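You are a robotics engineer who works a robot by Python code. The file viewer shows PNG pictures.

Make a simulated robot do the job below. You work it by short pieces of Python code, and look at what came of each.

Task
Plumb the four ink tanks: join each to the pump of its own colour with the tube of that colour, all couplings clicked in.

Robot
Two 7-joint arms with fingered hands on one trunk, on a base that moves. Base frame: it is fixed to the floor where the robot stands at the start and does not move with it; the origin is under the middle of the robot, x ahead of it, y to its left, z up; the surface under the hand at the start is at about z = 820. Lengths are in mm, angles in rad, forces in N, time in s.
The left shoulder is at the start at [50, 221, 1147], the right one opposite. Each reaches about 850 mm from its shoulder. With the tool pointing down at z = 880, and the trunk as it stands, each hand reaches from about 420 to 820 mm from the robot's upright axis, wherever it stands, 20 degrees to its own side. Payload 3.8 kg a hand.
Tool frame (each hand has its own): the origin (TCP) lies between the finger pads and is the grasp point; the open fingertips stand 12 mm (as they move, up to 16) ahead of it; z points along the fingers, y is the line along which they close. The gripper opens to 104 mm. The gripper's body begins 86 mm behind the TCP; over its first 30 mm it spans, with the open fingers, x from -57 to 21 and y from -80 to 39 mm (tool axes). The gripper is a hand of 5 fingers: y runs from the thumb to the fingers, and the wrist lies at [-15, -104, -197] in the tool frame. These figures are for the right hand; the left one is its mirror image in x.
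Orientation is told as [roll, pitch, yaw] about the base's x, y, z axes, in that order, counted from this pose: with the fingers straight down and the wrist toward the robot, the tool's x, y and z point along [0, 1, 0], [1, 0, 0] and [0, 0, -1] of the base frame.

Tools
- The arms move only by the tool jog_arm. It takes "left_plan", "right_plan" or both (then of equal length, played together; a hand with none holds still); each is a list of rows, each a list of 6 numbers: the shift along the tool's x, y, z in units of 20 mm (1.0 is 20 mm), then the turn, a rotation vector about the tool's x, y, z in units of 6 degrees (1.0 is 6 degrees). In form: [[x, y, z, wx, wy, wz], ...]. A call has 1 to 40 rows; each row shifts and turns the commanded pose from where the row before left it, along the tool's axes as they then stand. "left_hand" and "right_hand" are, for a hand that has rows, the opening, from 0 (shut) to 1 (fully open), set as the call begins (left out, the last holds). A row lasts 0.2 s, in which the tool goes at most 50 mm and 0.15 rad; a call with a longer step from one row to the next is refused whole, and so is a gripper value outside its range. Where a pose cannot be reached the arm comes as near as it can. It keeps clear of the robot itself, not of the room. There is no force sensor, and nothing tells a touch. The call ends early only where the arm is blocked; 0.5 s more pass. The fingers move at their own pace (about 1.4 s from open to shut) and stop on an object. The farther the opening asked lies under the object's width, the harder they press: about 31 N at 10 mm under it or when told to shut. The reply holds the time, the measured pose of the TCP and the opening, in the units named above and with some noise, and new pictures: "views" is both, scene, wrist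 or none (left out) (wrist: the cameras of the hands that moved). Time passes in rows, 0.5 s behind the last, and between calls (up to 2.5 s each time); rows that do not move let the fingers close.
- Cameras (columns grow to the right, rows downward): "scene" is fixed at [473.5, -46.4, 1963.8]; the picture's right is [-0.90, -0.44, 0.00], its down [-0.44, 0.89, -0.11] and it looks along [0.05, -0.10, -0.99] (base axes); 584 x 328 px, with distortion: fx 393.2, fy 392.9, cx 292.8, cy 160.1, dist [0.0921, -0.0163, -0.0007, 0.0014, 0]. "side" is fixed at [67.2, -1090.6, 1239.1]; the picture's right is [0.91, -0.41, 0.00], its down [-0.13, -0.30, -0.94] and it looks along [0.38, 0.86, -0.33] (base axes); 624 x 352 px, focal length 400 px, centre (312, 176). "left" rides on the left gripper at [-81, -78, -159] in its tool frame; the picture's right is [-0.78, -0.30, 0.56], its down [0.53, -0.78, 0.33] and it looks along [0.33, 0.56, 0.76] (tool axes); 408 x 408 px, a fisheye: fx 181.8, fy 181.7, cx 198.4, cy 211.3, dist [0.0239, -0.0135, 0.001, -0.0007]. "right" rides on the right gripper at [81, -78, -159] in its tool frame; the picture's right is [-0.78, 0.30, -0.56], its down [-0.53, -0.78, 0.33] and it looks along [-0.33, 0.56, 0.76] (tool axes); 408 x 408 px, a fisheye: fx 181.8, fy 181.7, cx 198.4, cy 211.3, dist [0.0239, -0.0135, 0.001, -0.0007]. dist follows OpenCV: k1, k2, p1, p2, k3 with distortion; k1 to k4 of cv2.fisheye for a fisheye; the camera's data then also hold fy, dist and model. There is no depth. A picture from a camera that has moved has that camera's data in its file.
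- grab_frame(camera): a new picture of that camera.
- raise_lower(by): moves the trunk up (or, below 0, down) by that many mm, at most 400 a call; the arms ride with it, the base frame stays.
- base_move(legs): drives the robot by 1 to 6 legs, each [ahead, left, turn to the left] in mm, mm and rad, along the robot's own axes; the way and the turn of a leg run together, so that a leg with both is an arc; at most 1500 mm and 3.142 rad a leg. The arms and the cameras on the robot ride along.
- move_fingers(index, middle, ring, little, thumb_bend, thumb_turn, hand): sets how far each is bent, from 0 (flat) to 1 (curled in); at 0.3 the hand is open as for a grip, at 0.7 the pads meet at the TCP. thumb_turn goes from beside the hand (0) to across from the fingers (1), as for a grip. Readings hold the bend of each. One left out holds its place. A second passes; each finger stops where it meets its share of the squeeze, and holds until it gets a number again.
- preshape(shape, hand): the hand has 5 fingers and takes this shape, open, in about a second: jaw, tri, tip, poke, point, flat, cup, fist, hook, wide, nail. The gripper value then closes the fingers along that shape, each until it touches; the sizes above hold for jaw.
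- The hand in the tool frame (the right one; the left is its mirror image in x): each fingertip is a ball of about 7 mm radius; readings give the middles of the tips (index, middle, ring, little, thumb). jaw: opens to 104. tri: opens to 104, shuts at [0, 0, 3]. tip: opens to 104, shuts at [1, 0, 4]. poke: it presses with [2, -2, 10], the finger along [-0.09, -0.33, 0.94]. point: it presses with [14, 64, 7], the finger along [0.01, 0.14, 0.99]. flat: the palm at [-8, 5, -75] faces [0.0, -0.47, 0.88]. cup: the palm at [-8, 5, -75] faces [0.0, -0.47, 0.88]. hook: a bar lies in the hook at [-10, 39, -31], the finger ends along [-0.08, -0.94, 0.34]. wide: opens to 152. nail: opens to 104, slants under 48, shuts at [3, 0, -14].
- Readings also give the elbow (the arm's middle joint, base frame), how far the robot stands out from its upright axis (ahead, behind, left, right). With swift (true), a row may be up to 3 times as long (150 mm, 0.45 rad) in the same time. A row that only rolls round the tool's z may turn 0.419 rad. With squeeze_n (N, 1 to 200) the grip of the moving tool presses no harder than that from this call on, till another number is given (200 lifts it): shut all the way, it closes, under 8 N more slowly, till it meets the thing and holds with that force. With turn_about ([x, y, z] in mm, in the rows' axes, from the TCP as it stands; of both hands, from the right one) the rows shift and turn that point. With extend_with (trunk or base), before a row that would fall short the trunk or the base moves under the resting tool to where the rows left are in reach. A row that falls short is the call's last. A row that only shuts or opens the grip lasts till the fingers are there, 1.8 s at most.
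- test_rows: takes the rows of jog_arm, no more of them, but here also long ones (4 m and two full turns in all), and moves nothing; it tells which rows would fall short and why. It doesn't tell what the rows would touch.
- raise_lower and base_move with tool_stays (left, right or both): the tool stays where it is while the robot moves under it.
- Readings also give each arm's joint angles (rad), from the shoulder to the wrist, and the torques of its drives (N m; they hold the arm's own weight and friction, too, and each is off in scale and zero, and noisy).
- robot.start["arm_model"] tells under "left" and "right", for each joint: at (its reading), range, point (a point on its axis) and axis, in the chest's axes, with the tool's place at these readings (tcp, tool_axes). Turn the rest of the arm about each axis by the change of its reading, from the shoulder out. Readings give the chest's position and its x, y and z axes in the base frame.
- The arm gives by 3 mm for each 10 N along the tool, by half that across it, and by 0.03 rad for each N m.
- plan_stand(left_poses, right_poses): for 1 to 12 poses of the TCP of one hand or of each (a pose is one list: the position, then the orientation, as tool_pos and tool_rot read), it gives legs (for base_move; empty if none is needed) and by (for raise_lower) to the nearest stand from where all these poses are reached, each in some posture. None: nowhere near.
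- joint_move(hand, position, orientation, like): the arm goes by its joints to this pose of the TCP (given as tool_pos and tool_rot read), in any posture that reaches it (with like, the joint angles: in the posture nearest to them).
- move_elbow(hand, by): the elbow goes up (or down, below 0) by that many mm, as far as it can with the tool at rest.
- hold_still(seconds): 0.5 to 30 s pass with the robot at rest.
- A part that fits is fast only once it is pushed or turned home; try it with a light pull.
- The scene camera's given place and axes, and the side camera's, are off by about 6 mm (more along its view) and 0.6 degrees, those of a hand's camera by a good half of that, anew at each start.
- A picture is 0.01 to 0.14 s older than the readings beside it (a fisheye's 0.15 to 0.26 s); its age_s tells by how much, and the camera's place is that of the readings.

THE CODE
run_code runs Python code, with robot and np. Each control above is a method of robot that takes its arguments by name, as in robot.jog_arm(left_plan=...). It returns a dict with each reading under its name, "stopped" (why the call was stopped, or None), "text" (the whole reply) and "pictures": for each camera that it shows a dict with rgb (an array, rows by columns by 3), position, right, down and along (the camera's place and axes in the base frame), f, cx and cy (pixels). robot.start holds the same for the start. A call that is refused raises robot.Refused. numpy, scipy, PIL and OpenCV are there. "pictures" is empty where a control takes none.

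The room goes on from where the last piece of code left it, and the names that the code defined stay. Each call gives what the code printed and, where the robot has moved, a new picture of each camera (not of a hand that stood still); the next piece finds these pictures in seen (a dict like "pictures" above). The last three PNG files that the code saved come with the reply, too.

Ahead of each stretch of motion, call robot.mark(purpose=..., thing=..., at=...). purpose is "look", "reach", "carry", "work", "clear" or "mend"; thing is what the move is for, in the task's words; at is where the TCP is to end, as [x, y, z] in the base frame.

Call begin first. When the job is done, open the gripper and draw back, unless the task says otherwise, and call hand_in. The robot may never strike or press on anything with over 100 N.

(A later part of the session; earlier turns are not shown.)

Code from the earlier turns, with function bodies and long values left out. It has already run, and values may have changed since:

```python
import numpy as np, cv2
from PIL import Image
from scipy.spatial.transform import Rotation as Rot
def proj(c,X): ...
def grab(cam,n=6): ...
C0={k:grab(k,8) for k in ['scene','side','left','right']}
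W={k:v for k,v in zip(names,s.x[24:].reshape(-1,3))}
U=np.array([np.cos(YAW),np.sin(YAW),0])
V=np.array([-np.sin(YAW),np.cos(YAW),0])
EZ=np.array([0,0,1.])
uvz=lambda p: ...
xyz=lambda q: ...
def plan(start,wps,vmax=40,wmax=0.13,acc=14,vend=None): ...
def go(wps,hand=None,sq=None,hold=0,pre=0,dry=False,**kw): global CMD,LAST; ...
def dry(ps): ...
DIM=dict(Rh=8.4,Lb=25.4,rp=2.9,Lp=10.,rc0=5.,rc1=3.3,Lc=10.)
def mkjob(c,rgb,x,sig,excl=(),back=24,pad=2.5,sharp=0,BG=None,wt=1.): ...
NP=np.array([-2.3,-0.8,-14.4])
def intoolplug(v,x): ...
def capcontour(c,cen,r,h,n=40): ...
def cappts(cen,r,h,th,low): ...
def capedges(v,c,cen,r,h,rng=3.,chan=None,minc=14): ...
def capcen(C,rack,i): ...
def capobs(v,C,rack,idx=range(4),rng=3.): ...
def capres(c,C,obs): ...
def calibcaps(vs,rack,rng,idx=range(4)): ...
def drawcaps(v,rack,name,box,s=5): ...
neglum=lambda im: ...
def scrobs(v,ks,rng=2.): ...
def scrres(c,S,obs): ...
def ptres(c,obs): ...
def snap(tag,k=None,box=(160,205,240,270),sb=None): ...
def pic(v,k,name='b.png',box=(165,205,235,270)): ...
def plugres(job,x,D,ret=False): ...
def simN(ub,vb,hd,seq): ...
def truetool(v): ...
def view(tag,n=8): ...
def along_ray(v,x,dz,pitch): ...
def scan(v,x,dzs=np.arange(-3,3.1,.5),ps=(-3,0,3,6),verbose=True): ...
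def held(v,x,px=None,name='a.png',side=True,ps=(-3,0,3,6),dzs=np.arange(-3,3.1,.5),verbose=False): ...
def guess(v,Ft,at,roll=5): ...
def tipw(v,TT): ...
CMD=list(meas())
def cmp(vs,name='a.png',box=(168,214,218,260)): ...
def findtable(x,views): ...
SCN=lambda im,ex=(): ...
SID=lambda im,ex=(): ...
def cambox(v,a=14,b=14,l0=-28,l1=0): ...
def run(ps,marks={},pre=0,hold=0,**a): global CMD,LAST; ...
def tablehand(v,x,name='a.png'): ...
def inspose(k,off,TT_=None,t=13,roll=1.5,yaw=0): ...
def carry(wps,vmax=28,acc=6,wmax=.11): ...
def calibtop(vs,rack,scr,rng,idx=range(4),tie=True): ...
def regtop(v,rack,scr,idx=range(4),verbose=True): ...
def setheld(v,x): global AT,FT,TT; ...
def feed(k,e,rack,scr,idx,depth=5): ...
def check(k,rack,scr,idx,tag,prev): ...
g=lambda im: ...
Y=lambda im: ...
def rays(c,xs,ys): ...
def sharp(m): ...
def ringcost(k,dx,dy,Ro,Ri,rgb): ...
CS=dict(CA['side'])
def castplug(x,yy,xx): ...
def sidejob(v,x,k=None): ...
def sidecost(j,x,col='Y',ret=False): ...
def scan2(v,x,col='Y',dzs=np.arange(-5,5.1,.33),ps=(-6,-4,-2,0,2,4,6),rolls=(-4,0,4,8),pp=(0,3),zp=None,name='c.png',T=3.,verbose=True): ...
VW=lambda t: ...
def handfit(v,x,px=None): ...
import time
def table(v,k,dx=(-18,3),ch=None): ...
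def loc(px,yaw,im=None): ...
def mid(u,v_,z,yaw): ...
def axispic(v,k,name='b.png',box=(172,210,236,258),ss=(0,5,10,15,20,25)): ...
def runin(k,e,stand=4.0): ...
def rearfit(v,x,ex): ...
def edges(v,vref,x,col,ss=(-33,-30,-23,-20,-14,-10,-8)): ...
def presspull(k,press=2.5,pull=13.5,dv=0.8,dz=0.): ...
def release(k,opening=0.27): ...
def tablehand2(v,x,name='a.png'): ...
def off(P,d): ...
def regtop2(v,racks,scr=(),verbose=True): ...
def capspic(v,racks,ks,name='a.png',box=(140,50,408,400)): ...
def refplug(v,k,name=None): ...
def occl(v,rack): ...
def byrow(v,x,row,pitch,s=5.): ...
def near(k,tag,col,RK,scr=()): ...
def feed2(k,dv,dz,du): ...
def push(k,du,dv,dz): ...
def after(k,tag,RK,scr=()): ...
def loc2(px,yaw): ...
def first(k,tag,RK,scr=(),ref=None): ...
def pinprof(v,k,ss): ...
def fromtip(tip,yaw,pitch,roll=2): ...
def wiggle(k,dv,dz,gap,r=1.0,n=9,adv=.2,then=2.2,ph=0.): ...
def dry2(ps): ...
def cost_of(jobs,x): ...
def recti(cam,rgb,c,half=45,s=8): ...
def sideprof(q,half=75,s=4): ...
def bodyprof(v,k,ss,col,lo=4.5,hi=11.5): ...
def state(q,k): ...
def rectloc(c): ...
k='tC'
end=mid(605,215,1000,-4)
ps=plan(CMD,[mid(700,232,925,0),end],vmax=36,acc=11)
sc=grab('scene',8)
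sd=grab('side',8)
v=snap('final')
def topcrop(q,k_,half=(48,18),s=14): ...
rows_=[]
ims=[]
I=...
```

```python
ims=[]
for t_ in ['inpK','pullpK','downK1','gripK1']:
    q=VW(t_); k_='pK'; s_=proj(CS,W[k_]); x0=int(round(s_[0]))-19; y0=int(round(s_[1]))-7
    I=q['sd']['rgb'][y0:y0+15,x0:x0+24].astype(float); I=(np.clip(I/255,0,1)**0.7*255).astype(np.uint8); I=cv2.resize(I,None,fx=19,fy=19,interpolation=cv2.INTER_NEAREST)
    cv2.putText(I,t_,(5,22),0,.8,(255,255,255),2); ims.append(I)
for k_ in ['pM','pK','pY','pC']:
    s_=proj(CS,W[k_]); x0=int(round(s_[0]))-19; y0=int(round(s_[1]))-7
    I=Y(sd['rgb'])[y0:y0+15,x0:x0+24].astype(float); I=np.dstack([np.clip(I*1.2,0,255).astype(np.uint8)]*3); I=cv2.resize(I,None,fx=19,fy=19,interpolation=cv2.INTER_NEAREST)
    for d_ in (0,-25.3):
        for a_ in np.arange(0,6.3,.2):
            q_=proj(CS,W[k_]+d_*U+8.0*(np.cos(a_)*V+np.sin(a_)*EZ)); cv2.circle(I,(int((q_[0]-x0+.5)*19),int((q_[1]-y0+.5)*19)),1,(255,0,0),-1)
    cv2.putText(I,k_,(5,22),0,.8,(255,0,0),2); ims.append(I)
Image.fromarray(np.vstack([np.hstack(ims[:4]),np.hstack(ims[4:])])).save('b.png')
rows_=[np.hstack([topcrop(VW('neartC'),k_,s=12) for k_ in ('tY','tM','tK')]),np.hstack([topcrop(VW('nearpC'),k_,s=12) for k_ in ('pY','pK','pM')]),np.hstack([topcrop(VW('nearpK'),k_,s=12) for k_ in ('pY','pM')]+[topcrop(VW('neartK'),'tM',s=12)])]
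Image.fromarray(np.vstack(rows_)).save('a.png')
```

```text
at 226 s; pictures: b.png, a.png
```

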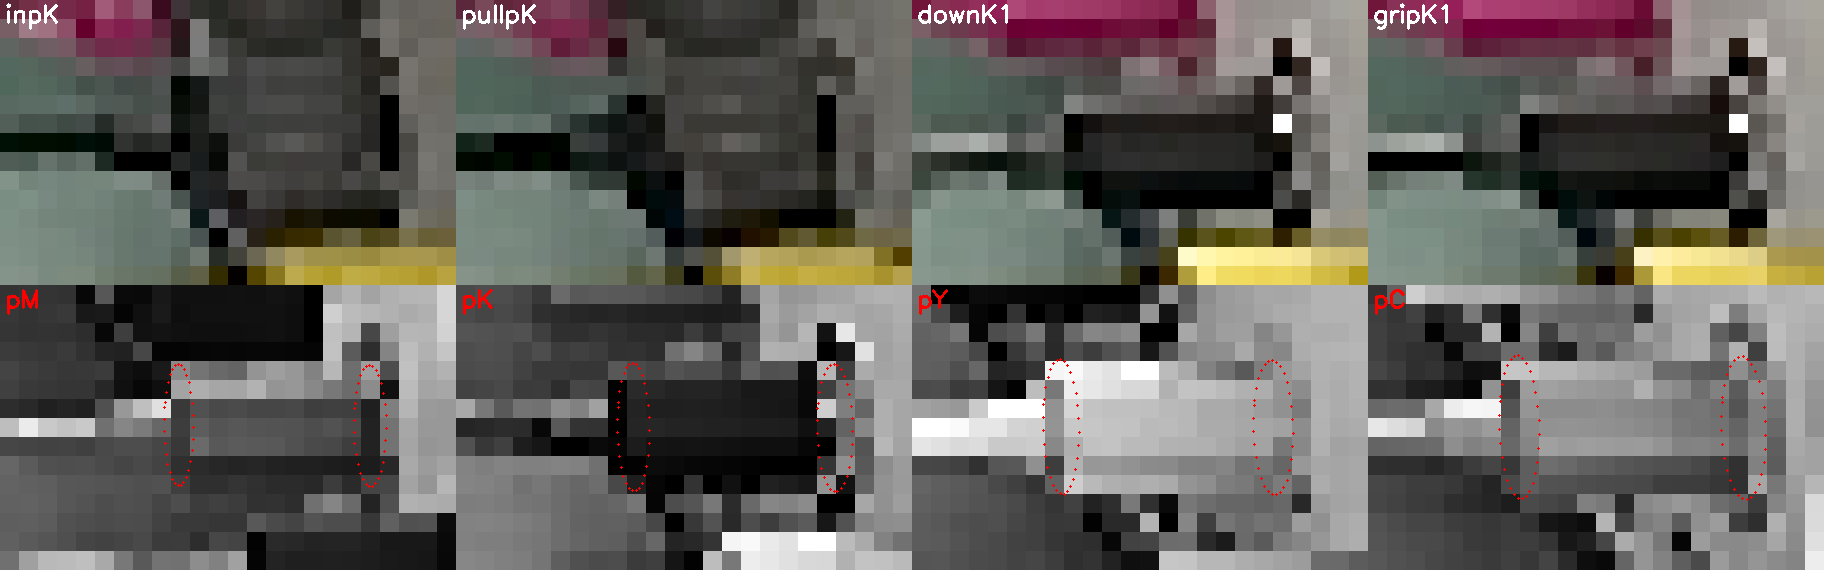

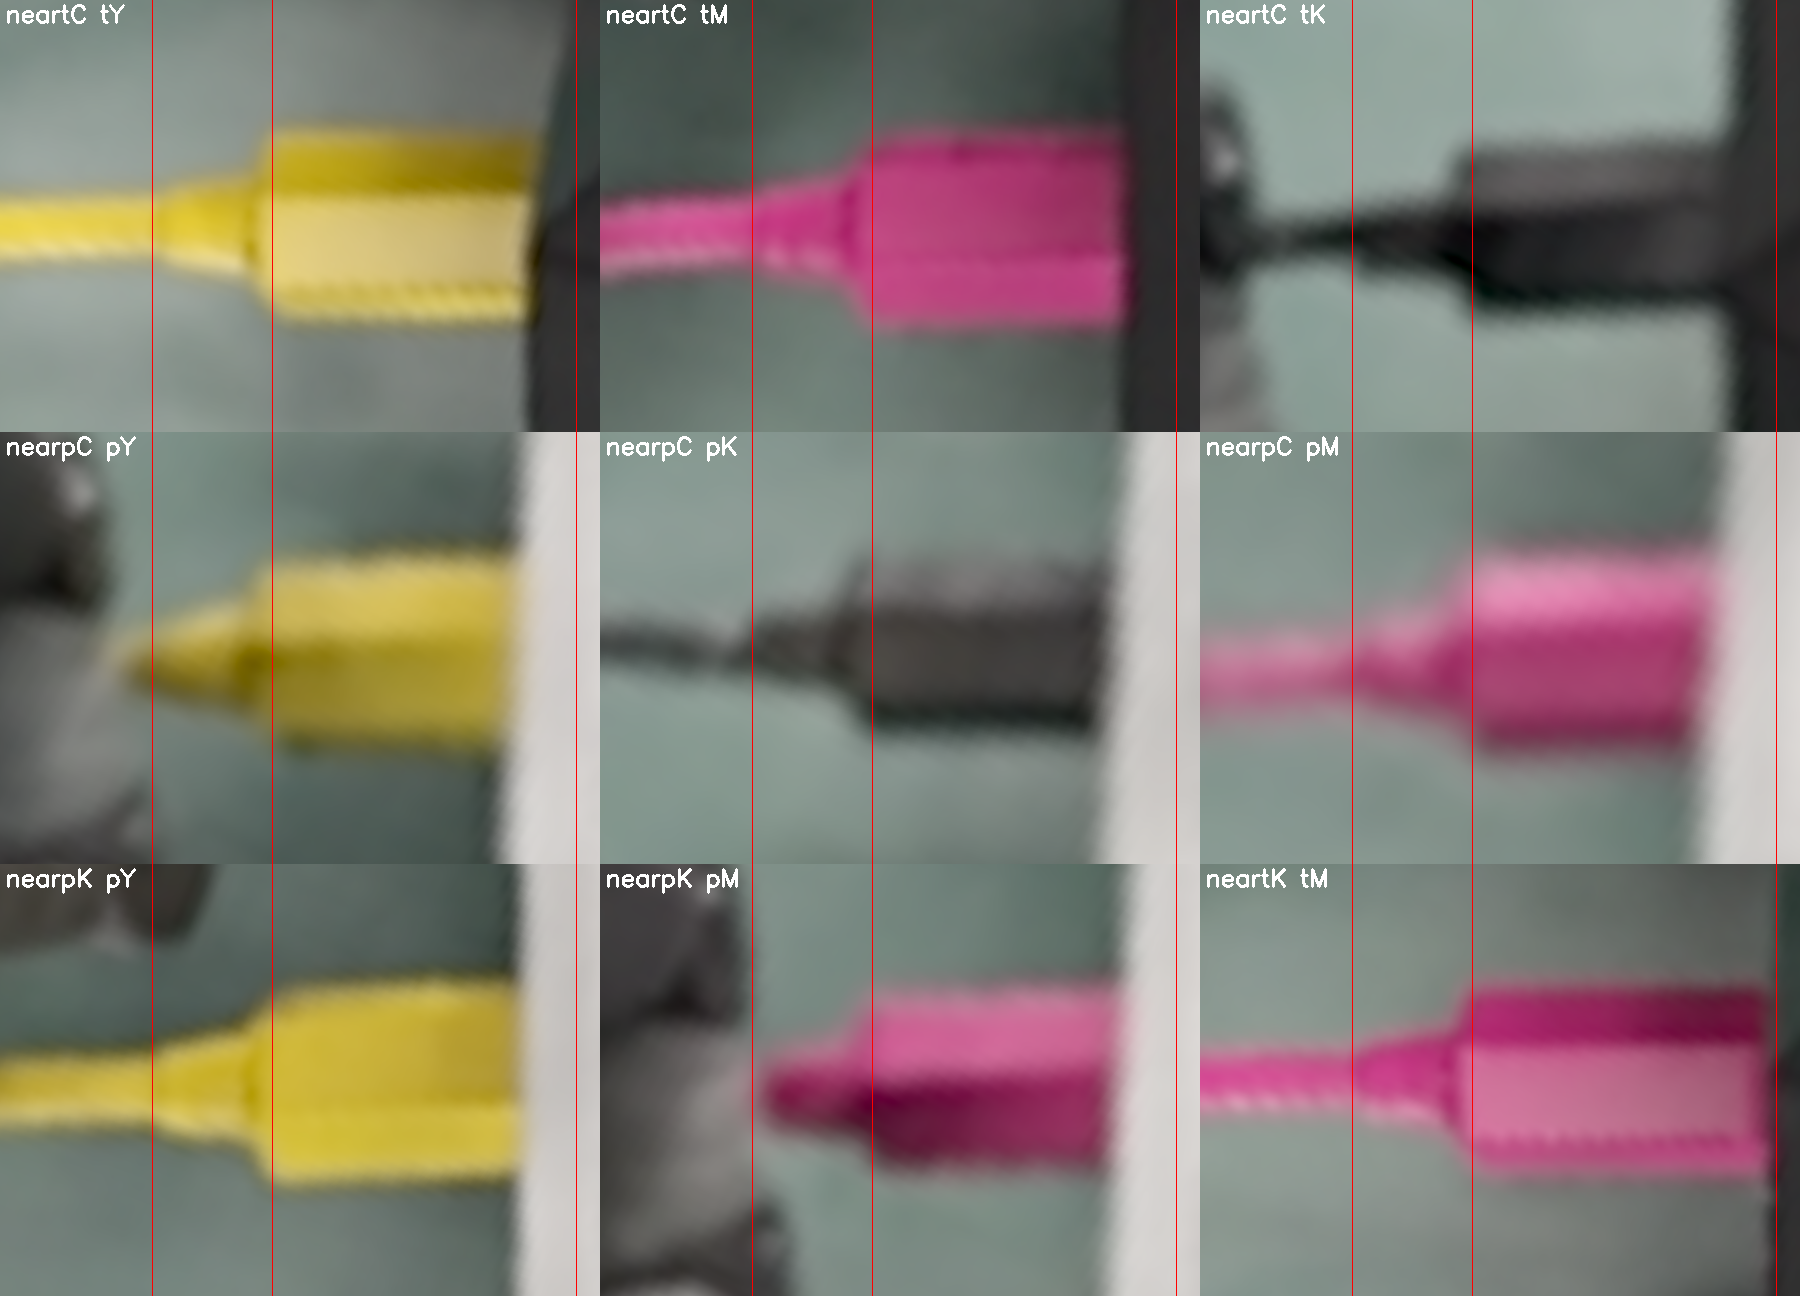

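```python
from scipy.optimize import minimize
def seatfit(q,k_,cut=-9.):
    cam=q['cam']; e=np.cross(U,W[k_]-cam['position']); e/=np.linalg.norm(e)
    ex=[proj(cam,np.array([W[k_]+cut*U+25*e,W[k_]+cut*U-25*e,W[k_]+30*U-25*e,W[k_]+30*U+25*e])),
        proj(cam,np.array([W[k_]-33*U+25*e,W[k_]-33*U-25*e,W[k_]-60*U-25*e,W[k_]-60*U+25*e]))]
    x0=np.r_[uvz(W[k_])+[-.8,0,-.3],0,2,0]; j=mkjob(cam,q['rgb'],x0,.72,excl=ex,back=34,pad=3)
    best=None
    for roll in (0,15,30,45):
        f=lambda t: float(np.sum(plugres(j,x0+[t[0],t[1],0,t[2],0,roll+t[3]],DIM)**2))
        r_=minimize(f,[0,0,0,0],method='Nelder-Mead',options=dict(initial_simplex=np.vstack([np.zeros(4),np.diag([1,.8,2,8.])]),xatol=.05,fatol=1e-9,maxfev=130))
        if best is None or r_.fun<best[0]: best=(r_.fun,r_.x+[-.8,0,0,roll])
    return best
t0=time.time()
for t_,ks in (('nearpC',('pY','pK','pM')),('neartC',('tY','tM','tK'))):
    for k_ in ks:
        b_=seatfit(VW(t_),k_); print(t_,k_,'du %.2f dv %.2f yaw %.1f roll %.0f'%tuple(b_[1]),'cost %.1f'%b_[0],'%.0fs'%(time.time()-t0))
```

```text
nearpC pY du -0.19 dv -0.43 yaw -0.0 roll 26 cost 87431.4 21s
nearpC pK du -1.06 dv 1.51 yaw -3.4 roll 32 cost 25900.4 42s
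nearpC pM du 0.00 dv -0.87 yaw 0.0 roll 59 cost 45158.3 55s
neartC tY du 0.69 dv -1.92 yaw -1.7 roll 60 cost 234996.4 93s
neartC tM du 0.07 dv -0.71 yaw 0.2 roll 53 cost 55385.9 128s
neartC tK du -0.14 dv -0.66 yaw 0.9 roll -0 cost 81780.9 149s
at 226 s; pictures: none, as the robot has not moved
```

```python
k='pK'; RK=[('p',(1,2,3))]
print(uvz(VW('inpK')['cmd'][0]),np.degrees(Rot.from_matrix(VW('inpK')['cmd'][1]@mid(0,0,0,0)[1].T).as_rotvec()).round(2),list(VW('inpK')['caps']),list(VW('nearpK')['caps']),list(VW('nearpK')['scr']))
R_=mid(0,0,0,0)[1]
def neck(s_,dv,dz): return (W['pK']+xyz([s_,dv,dz])-R_@NP,R_)
wp=[mid(655,70,975,-2),mid(715,-72,925,0),neck(-37,1.0,32),neck(-36.5,1.0,16)]
ps=plan(CMD,wp,vmax=38,acc=10,vend=(5,6)); print(len(ps),dry(ps[1:]))
robot.mark(purpose='mend',thing='black tube coupling at the black pump',at=wp[-1][0].tolist())
run(ps,hold=2,left_hand=0.14)
v=snap('hovpK'); regtop2(v,RK); capspic(v,RK,['pK','pY','pM'])
p,R=truetool(v); print('tips rel socket',[(uvz(p+R@v['tips'][i_])-uvz(W[k])).round(1) for i_ in (0,4)])
Image.fromarray(np.hstack([topcrop(v,k_,half=(55,25),s=11) for k_ in ('pY','pK','pM')])).save('b.png')
```

```text
[765.644 -87.577 858.973] [-0. -0. -0.] [('p', 1), ('p', 2), ('p', 3)] [('p', 1), ('p', 2), ('p', 3)] []
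16 ok
t 229.6 stop None | uvz [736.  -86.9 866.7] meas-cmd [ 0.9  0.2 -3.2] [-0.18  0.05 -0.23] gap 13.9 idx [-3.1, 14.9, -14.7] thb [-2.4, -14.5, -15.2]
   q [1.775, 0.696, -1.955, 1.346, 1.15, -1.691, 2.618] tq [15.66, -1.34, 4.89, -3.25, -0.62, -0.44, 0.18] elbow [ 464.   34. 1154.] chest [-28.8, -264.3, 1154.0]
(array([735.8, -72.7, 882. ]), array([ 734.8, -102.1,  881.6])) [0.73, 0.93, 0.95, 0.96, 0.5, 1.0]
hovpK caps 65 0.19 dv [-1.06  1.46  0.61] [0.04 0.   0.  ] true-cmd [-0.21  1.43 -2.65]
tips rel socket [array([-35.9,  18.1,  14.2]), array([-36.9, -11.3,  13.8])]
at 230 s; pictures: scene, left, side, a.png, b.png
```

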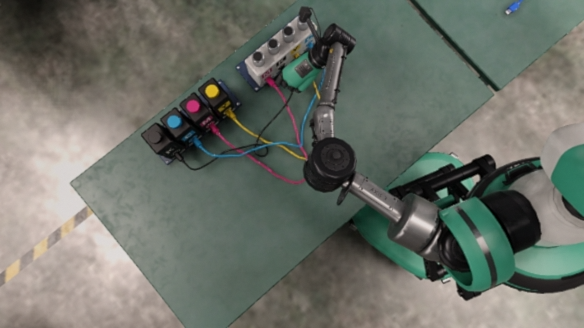

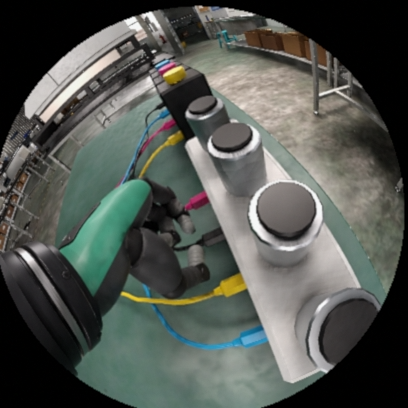

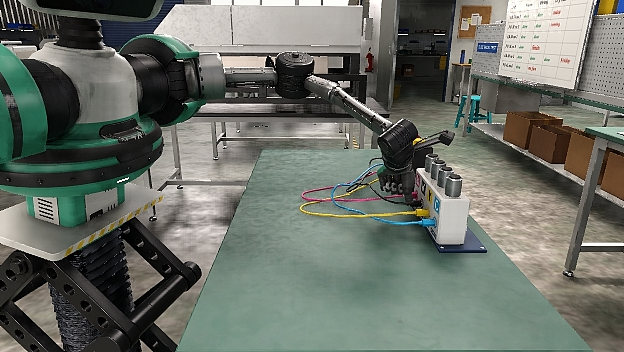

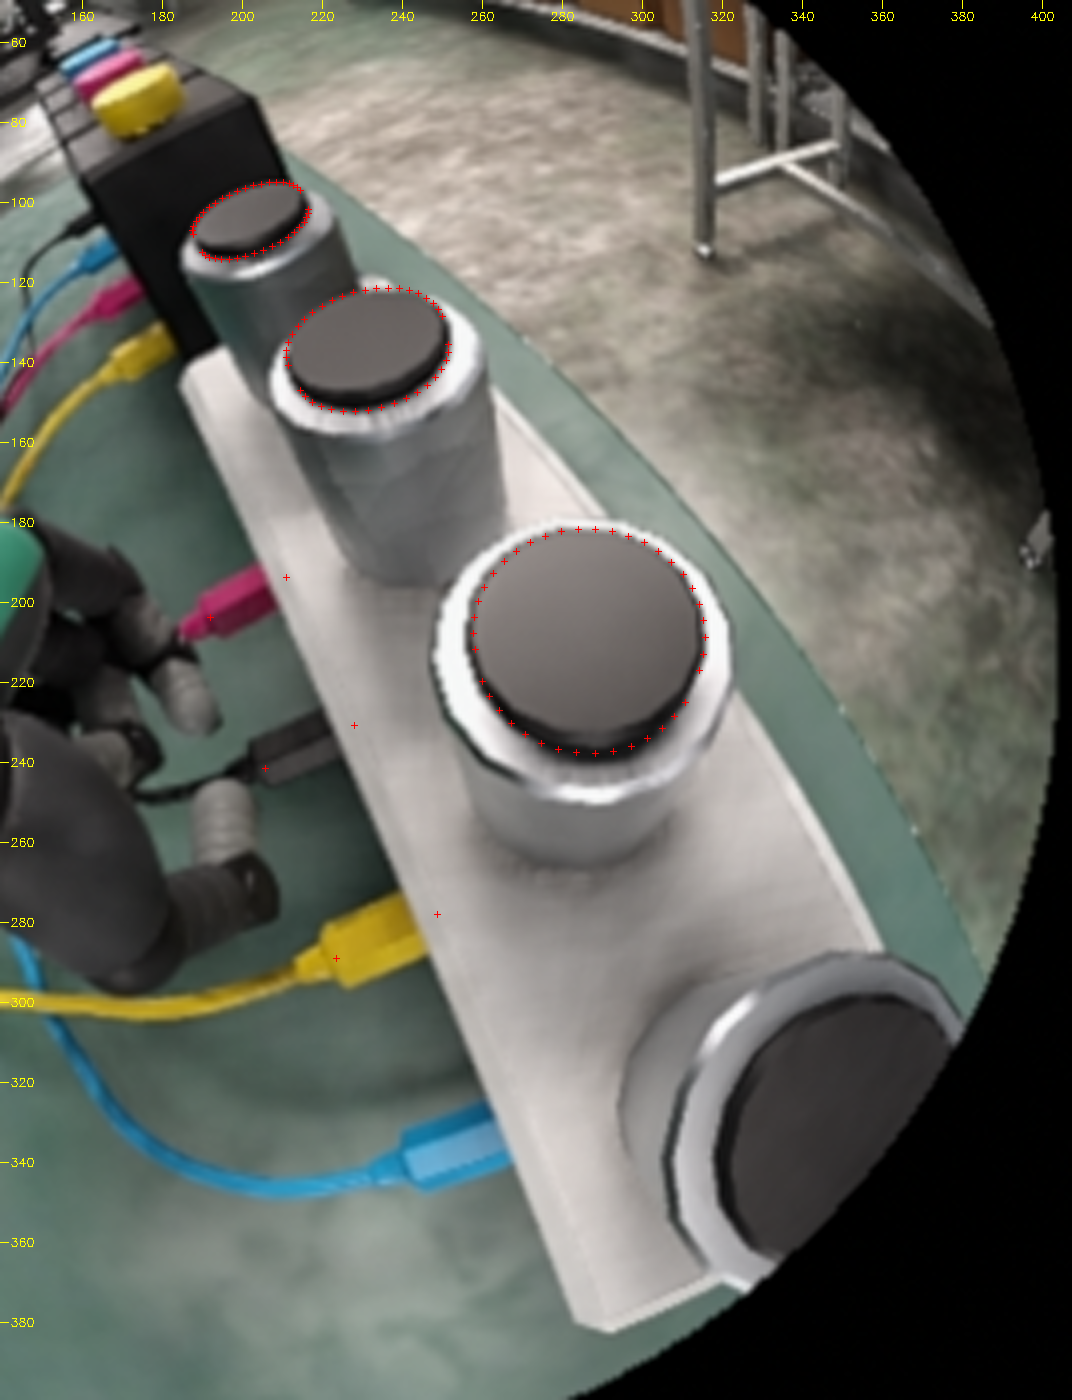

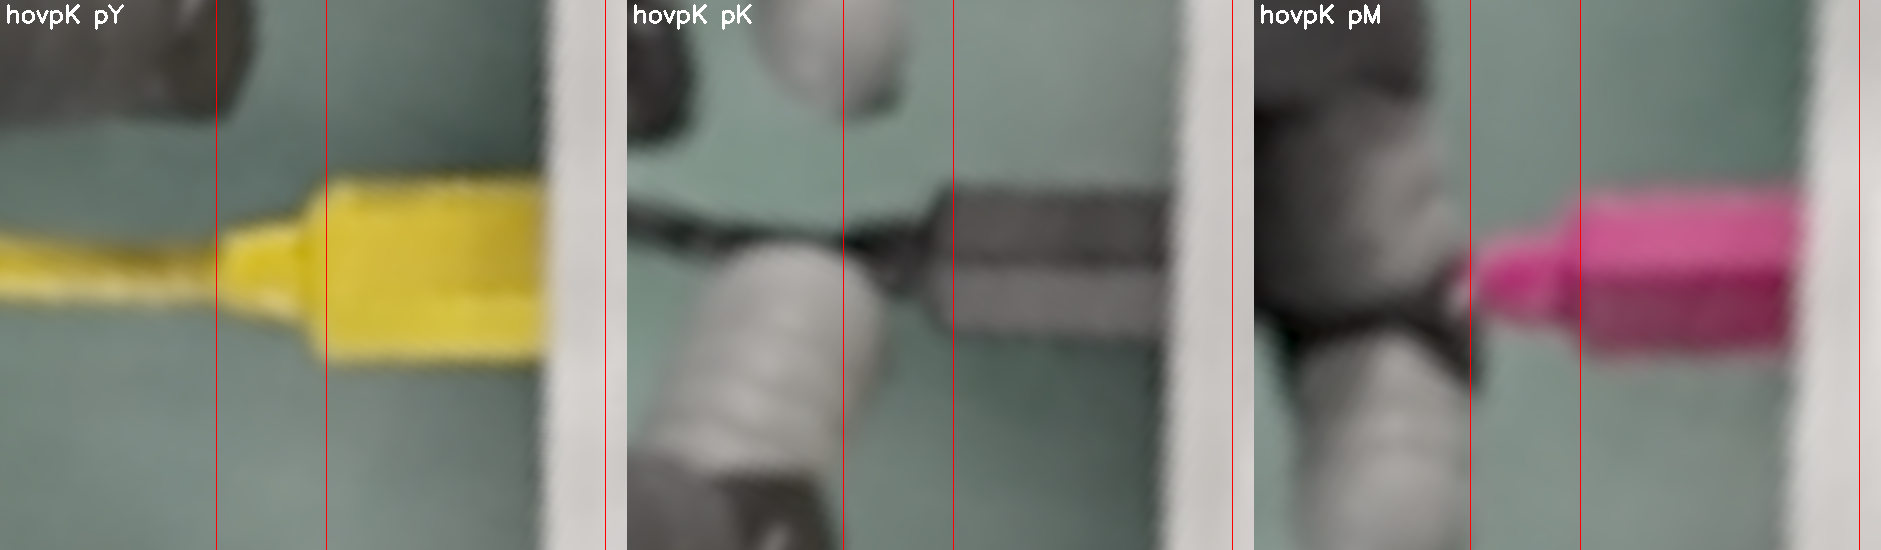

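```python
P1=off(tuple(CMD),[1.0,0.2,-7]); P2=off(tuple(CMD),[2.2,0.3,-14.3])
robot.mark(purpose='mend',thing='black tube coupling at the black pump',at=P2[0].tolist())
go([P1,P2],vmax=6,acc=5,hold=1)
v=snap('downpK'); regtop2(v,RK); p,R=truetool(v); print('tips rel socket',[(uvz(p+R@v['tips'][i_])-uvz(W[k])).round(1) for i_ in (0,4)])
table(v,k,dx=(-20,4)); pic(v,k)
```

```text
t 231.0 stop None | uvz [736.2 -87.3 853.4] meas-cmd [-1.1 -0.6 -2.2] [-0.18  0.05 -0.23] gap 13.9 idx [-3.1, 14.9, -14.7] thb [-2.4, -14.5, -15.2]
   q [1.782, 0.681, -2.0, 1.33, 1.169, -1.655, 2.632] tq [15.08, -0.67, 5.18, -3.3, -0.52, -0.55, 0.19] elbow [ 464.   29. 1150.] chest [-28.6, -264.1, 1151.1]
(array([737.1, -72.4, 868.6]), array([ 736.2, -101.8,  868.3])) [0.73, 0.93, 0.95, 0.96, 0.5, 1.0]
downpK caps 58 0.2 dv [-0.8   1.66 -0.01] [0.02 0.   0.01] true-cmd [-0.82  1.55 -2.34]
tips rel socket [array([-34.4,  18.6,   0.2]), array([-35.3, -10.8,  -0.2])]
socket px [421.43 203.02]
    [401 402 403 404 405 406 407 408 409 410 411 412 413 414 415 416 417 418 419 420 421 422 423 424]
198 [ 11  10  20  22  24  29  31  29  26  21  32  53  53  49  28  43  41  77  72  93   8 151  91 102]
199 [ 12   9  14  14  17  22  25  22  18  30  41 128 122 112  77  27  57  78  81  80   0  23 145 101]
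200 [ 36  45  92  26  24  16  16  16  31  43  33  56  62  64  68  49  59  52  53  26  88  24 103 103]
201 [ 59  54  69  31  39  42  45  41  40  37  36  32   9  13  12  14  15  13  14   6  41  72  78 103]
202 [ 32  35  39  42  33  37  38  37  36  42  42  29   3  10  11  10   9  10   9   0 111  90  53 107]
203 [ 36  32  30  19  35  38  42  42  41  35  29  33   6  11  12  12  11  15  14   8  15  73  78 105]
204 [ 65  57  39  40  30  32  30  33  31  26  39  28   0   3   6   7   5   6   5   3   0  83  58 116]
205 [ 96 102  95 132  21  42  51  61  47  40  28  27  22   0   3   4   3   1   0   0  37 103  75  85]
206 [100 103 106 113  72  22  32  36  33  32  22  44  15  31   0   9   0  20  18  10  91   8  65  78]
207 [102 100 104 108  88  21  33  27  34  30  45  50  38  65  81  14  67  90  86  85   0   0 103  87]
at 231 s; pictures: scene, left, side, b.png
```

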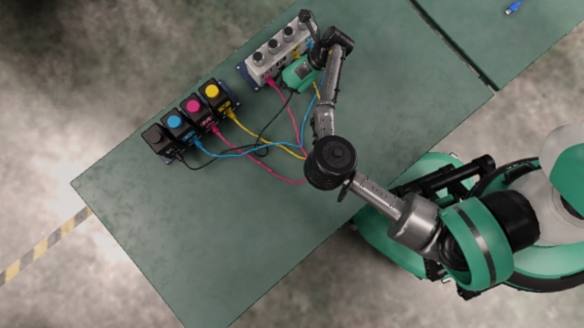

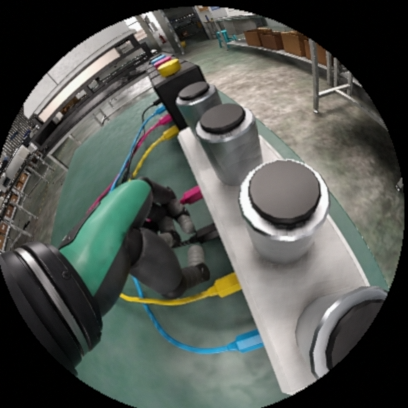

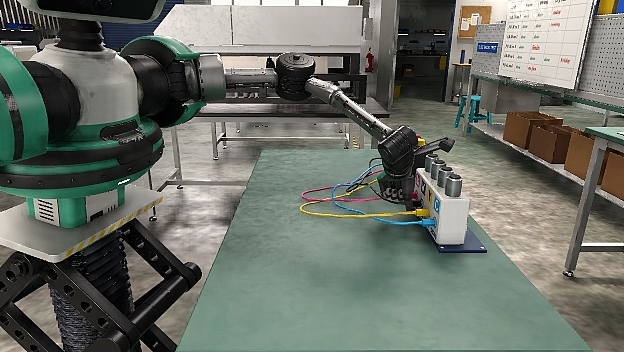

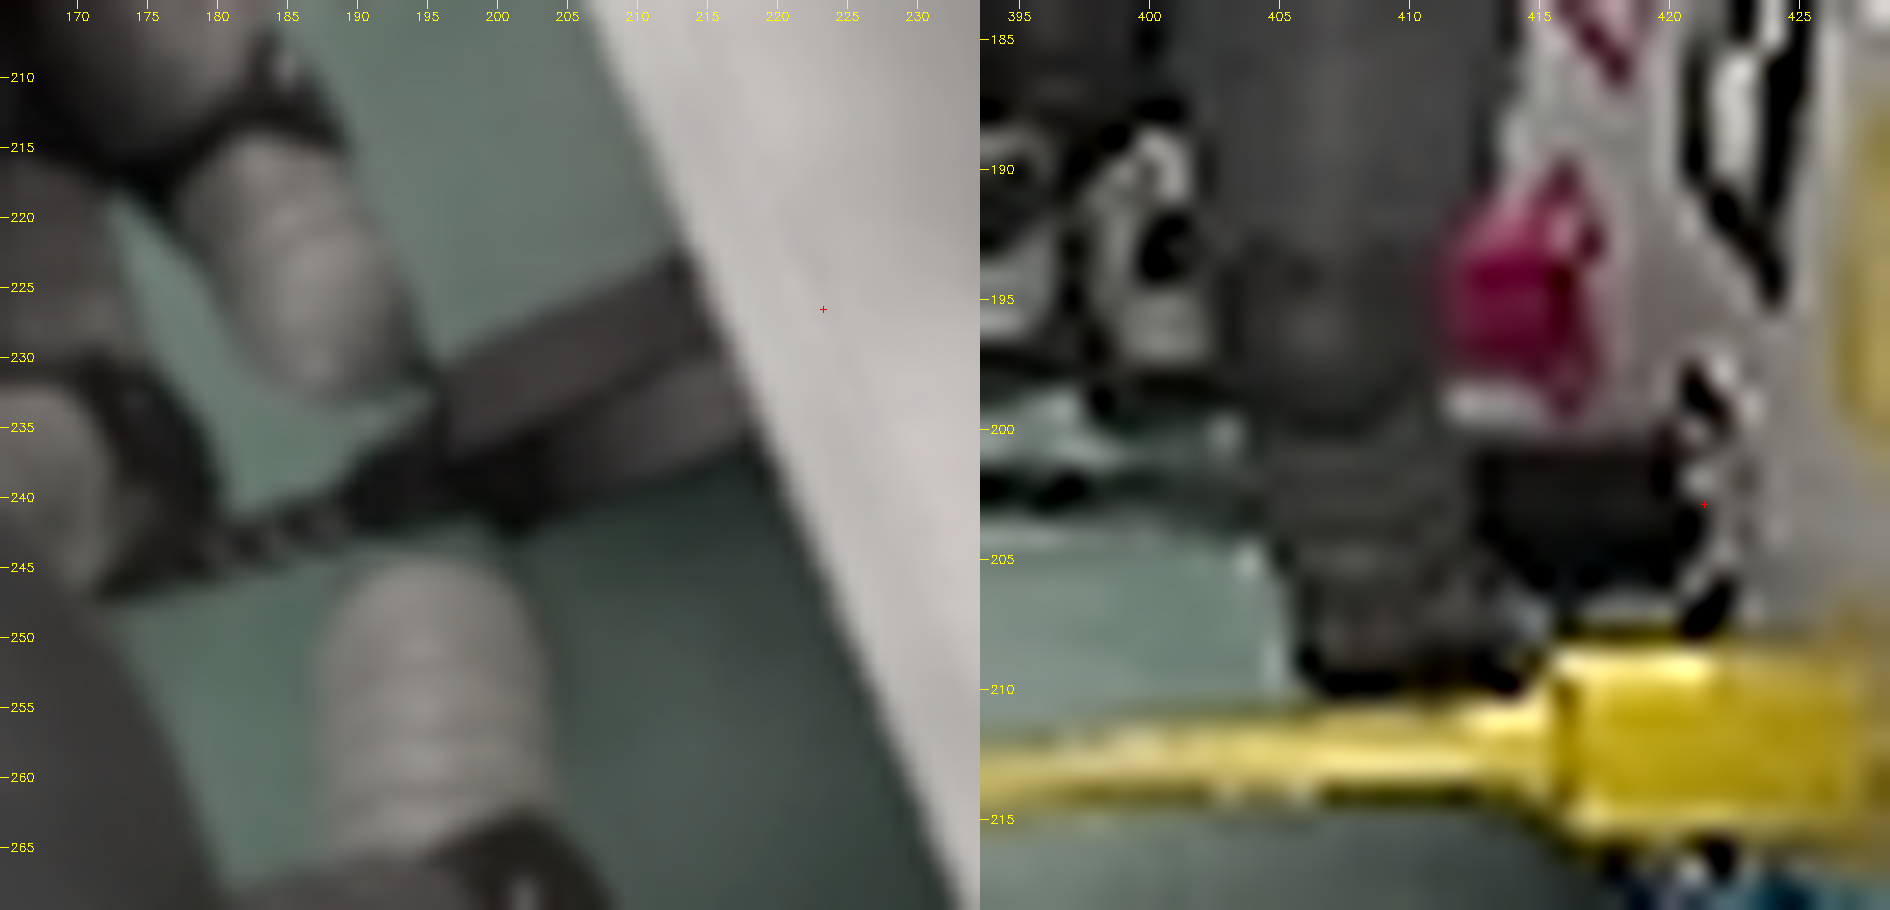

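```python
go([],hand=0.0,sq=12,hold=1)
P1=off(tuple(CMD),[3,-2.0,0.3]); P2=off(tuple(CMD),[12,-3.6,1.2])
robot.mark(purpose='mend',thing='press home: black tube coupling at the black pump',at=P2[0].tolist())
go([P1,P2],vmax=2.6,acc=2.5,hold=1,hand=0.0,sq=22)
v=snap('prpK'); regtop2(v,RK); p,R=truetool(v); print('tips rel socket',[(uvz(p+R@v['tips'][i_])-uvz(W[k])).round(1) for i_ in (0,4)])
table(v,k,dx=(-20,4)); pic(v,k)
```

```text
t 232.3 stop None | uvz [735.9 -87.1 853.7] meas-cmd [-1.5 -0.3 -1.9] [-0.18 -0.06 -0.17] gap 5.1 idx [-4.6, 7.9, -13.8] thb [-1.8, -11.2, -16.1]
   q [1.784, 0.682, -2.0, 1.332, 1.169, -1.655, 2.632] tq [15.68, -0.93, 5.11, -3.16, -0.62, -0.24, 0.2] elbow [ 464.   29. 1150.] chest [-28.7, -263.8, 1151.1]
t 234.0 stop None | uvz [739.6 -88.4 854.4] meas-cmd [-9.7  2.  -2.4] [-0.07  0.22  0.24] gap 1.9 idx [-4.6, 7.9, -13.8] thb [-2.4, -8.6, -15.7]
   q [1.772, 0.656, -1.991, 1.285, 1.176, -1.655, 2.613] tq [23.71, -0.97, 8.5, -7.5, -4.6, 2.98, 0.81] elbow [ 466.   23. 1148.] chest [-31.7, -262.0, 1151.1]
(array([740.9, -80.8, 869.4]), array([738.3, -97.3, 870.4])) [0.75, 1.0, 1.0, 1.0, 0.5, 1.0]
prpK caps 60 0.2 dv [-0.32  0.56 -0.52] [ 0.02 -0.    0.01] true-cmd [-10.22   2.65  -2.59]
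tips rel socket [array([-30.1,   9.1,   0.5]), array([-32.6,  -7.5,   1.4])]
socket px [421.43 203.02]
    [401 402 403 404 405 406 407 408 409 410 411 412 413 414 415 416 417 418 419 420 421 422 423 424]
198 [ 96  16 107  11  20  25  29  30  30  25  20  35  39  57  31  45  44  72  69  92   8 146  83  91]
199 [ 81  36   0  52  13  18  22  23  22  22  32  43 109 120  85  29  85  73  78  78   0   0 139  98]
200 [ 68  44   0  42  33  30  24  23  32  36  42  40  67  64  70  48  55  52  49  25  77  44  99  95]
201 [ 87  86  34  42  27  39  39  43  42  42  38  45  10   0   1   5   2   6   8   7   9   0  87  97]
202 [  6  21  35  44  32  43  40  40  40  49  37  44  28   5   8  10   8   8   8  10   7   0  70 104]
203 [ 16  14   9   4  27  28  35  39  37  30  27  38  30   4  11  11  11  10  12  12  11   0  90 101]
204 [ 84  72  76  93  75  29  39  35  35  50  33  29  24   0   4   5   5   4   6   5   1   0  83 111]
205 [ 85  90  96  82  72  21  36  34  34  30  28  31  30   0   2   6   4   3   1   2   0  47 107  93]
206 [105 105  96 102  98  20  33  39  34  35  28  37  25  33   0  10   0  24  21  24   0   0  80  90]
207 [104 102  98 101 113   5  34  31  26  22  15  21  11  79  88  17  73  97  92  93   0   0 101  82]
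at 234 s; pictures: scene, right, left, side, b.png
```

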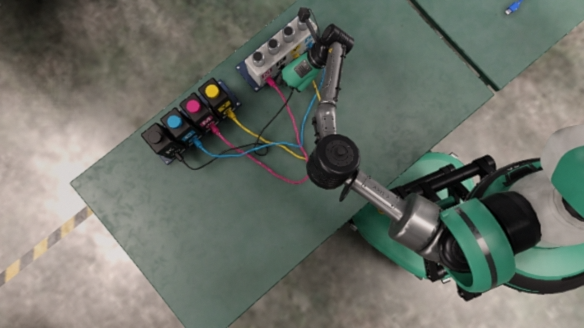

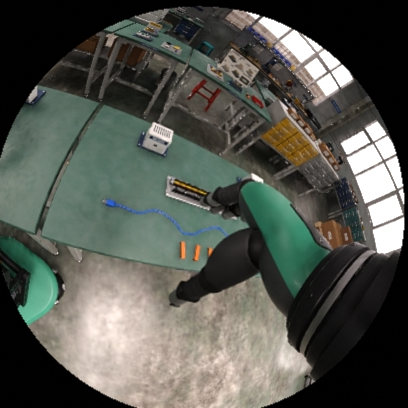

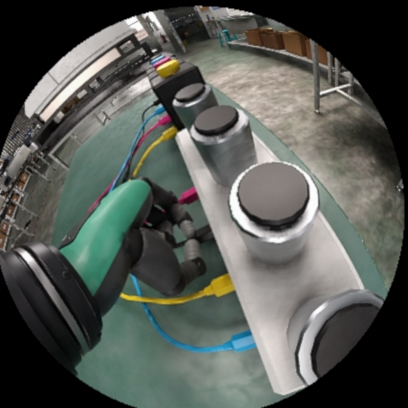

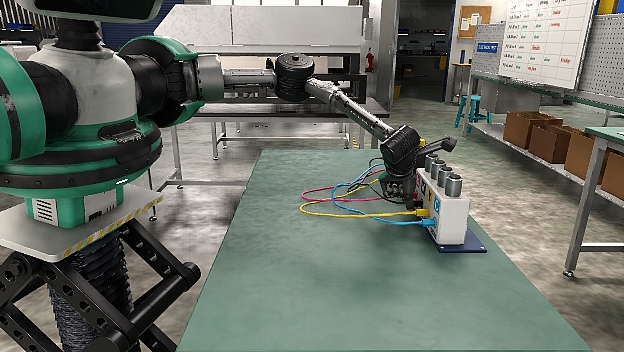

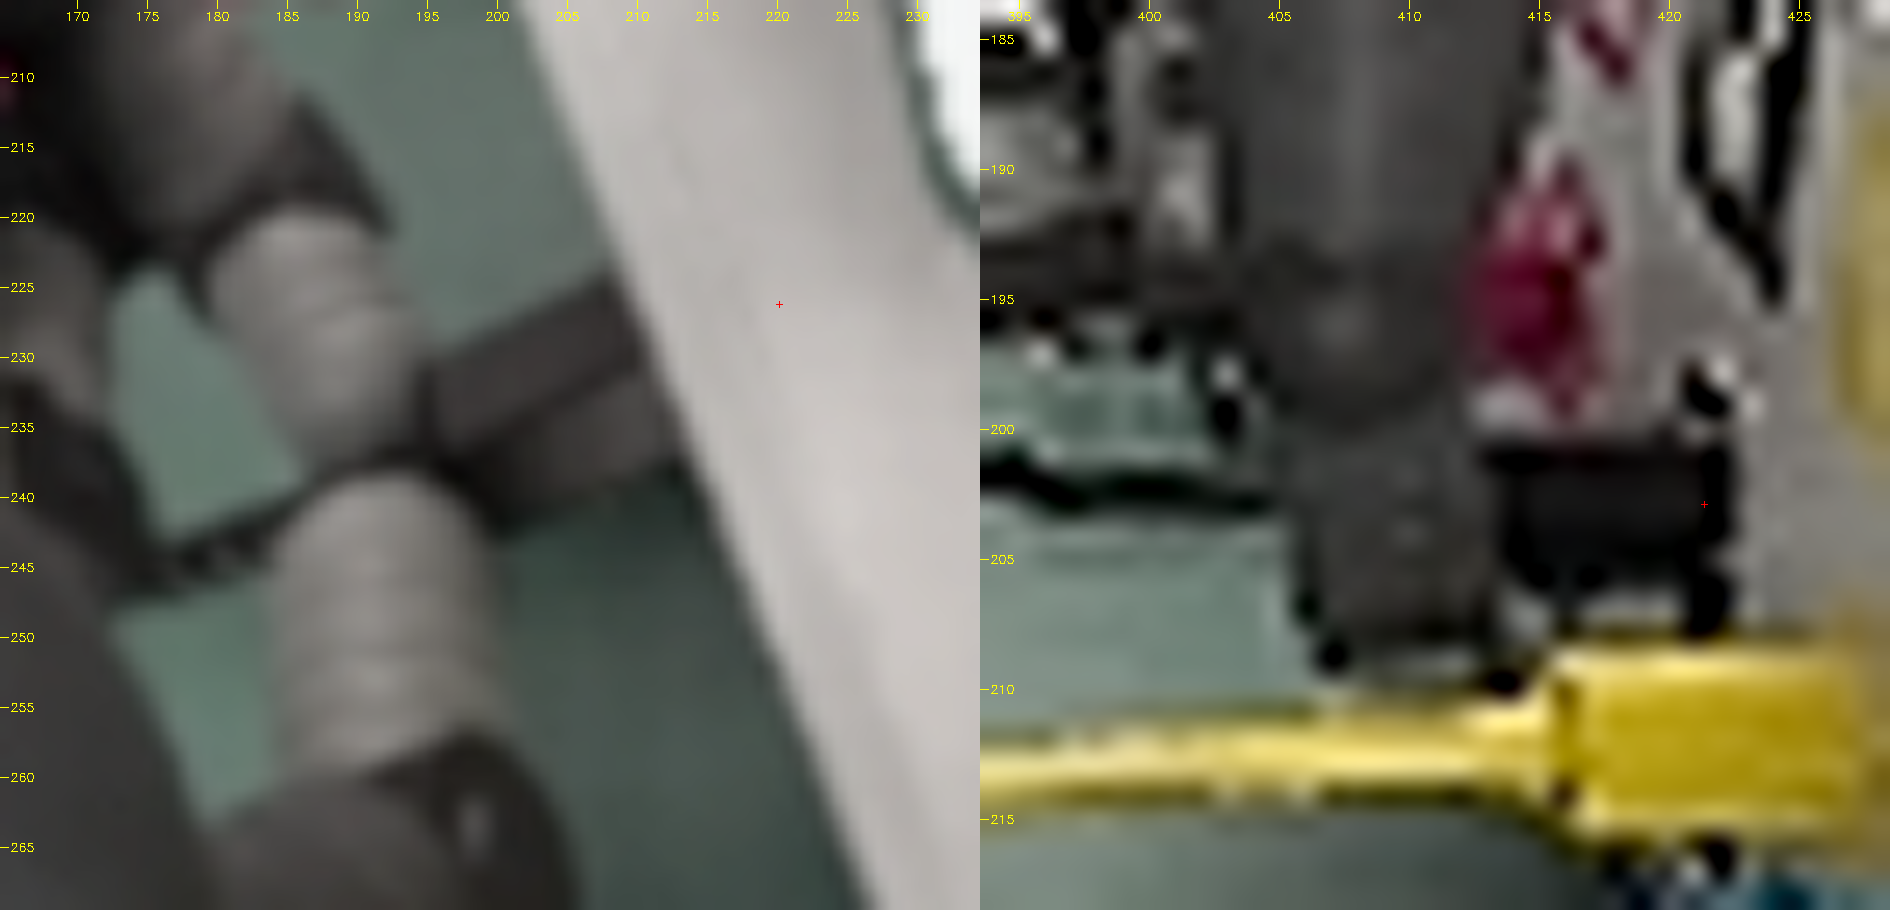

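```python
P2=off(tuple(CMD),[-11.0,2.2,-0.5])
robot.mark(purpose='mend',thing='ease off: black tube coupling at the black pump',at=P2[0].tolist())
go([P2],vmax=4,acc=3,hold=1)
v=snap('easepK'); regtop2(v,RK); p,R=truetool(v); print('tips rel socket',[(uvz(p+R@v['tips'][i_])-uvz(W[k])).round(1) for i_ in (0,4)])
table(v,k,dx=(-20,4)); pic(v,k)
Image.fromarray(np.hstack([topcrop(VW(t_),k,half=(55,25),s=11) for t_ in ('downpK','prpK','easepK')])).save('a.png')
```

```text
t 235.4 stop None | uvz [738.9 -87.  854.4] meas-cmd [ 0.6  1.1 -1.9] [-0.18 -0.01 -0.11] gap 1.4 idx [-3.8, 6.7, -13.4] thb [-2.0, -8.6, -16.0]
   q [1.777, 0.677, -1.988, 1.323, 1.164, -1.66, 2.627] tq [16.32, -1.43, 5.18, -3.23, -0.68, -0.14, 0.1] elbow [ 468.   31. 1151.] chest [-28.7, -264.3, 1150.7]
(array([739.2, -81.1, 868.9]), array([736.8, -96.4, 870.7])) [0.75, 1.0, 1.0, 1.0, 0.5, 1.0]
easepK caps 60 0.21 dv [-0.43  0.75 -0.57] [ 0.02 -0.   -0.01] true-cmd [-0.26  1.51 -2.06]
tips rel socket [array([-31.9,   9. ,  -0.1]), array([-34.2,  -6.4,   1.7])]
socket px [421.43 203.02]
    [401 402 403 404 405 406 407 408 409 410 411 412 413 414 415 416 417 418 419 420 421 422 423 424]
198 [ 95  19  67   9  18  22  27  23  21  20  17  28  32  50  27  45  43  74  70  94   6 144  82  92]
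199 [ 84  40  10  28  15  17  20  19  17  20  26  52 110 122  84  29  85  76  80  76   0   7 138  99]
200 [ 67  65   2  47  32  32  25  29  33  36  25  35  70  65  71  51  62  58  58  39  82  41  98  96]
201 [ 90  88  48  47  33  36  35  35  35  33  32  37   0   0   1   2   3   5   7   9  10   0  87  97]
202 [  5  14  26  46  34  47  59  67  48  37  34  41   1   9  11  10   8   8   8  10  10   0  70 103]
203 [ 10   6   3   0  30  31  28  28  30  26  21  33   4  10   9  12  12  12  14  14  11   0  92 101]
204 [ 91  82  88 100  64  35  49  65  54  35  25  30   7   1   4   5   4   5   4   5   3   0  74 116]
205 [ 90  94 100 104  45  28  27  28  26  27  22  42  15   0   3   6   4   2   1   1   0  40  93  87]
206 [ 97 102  97 104  69  33  31  34  31  27  34  28  10  34   0   9   0  24  21  23   0   0  65  75]
207 [ 96  97  96  99 104   6  25  20  22  19  18  15  20  73  86  16  70  93  90  86   0   0  94  76]
at 235 s; pictures: scene, side, b.png, a.png
```

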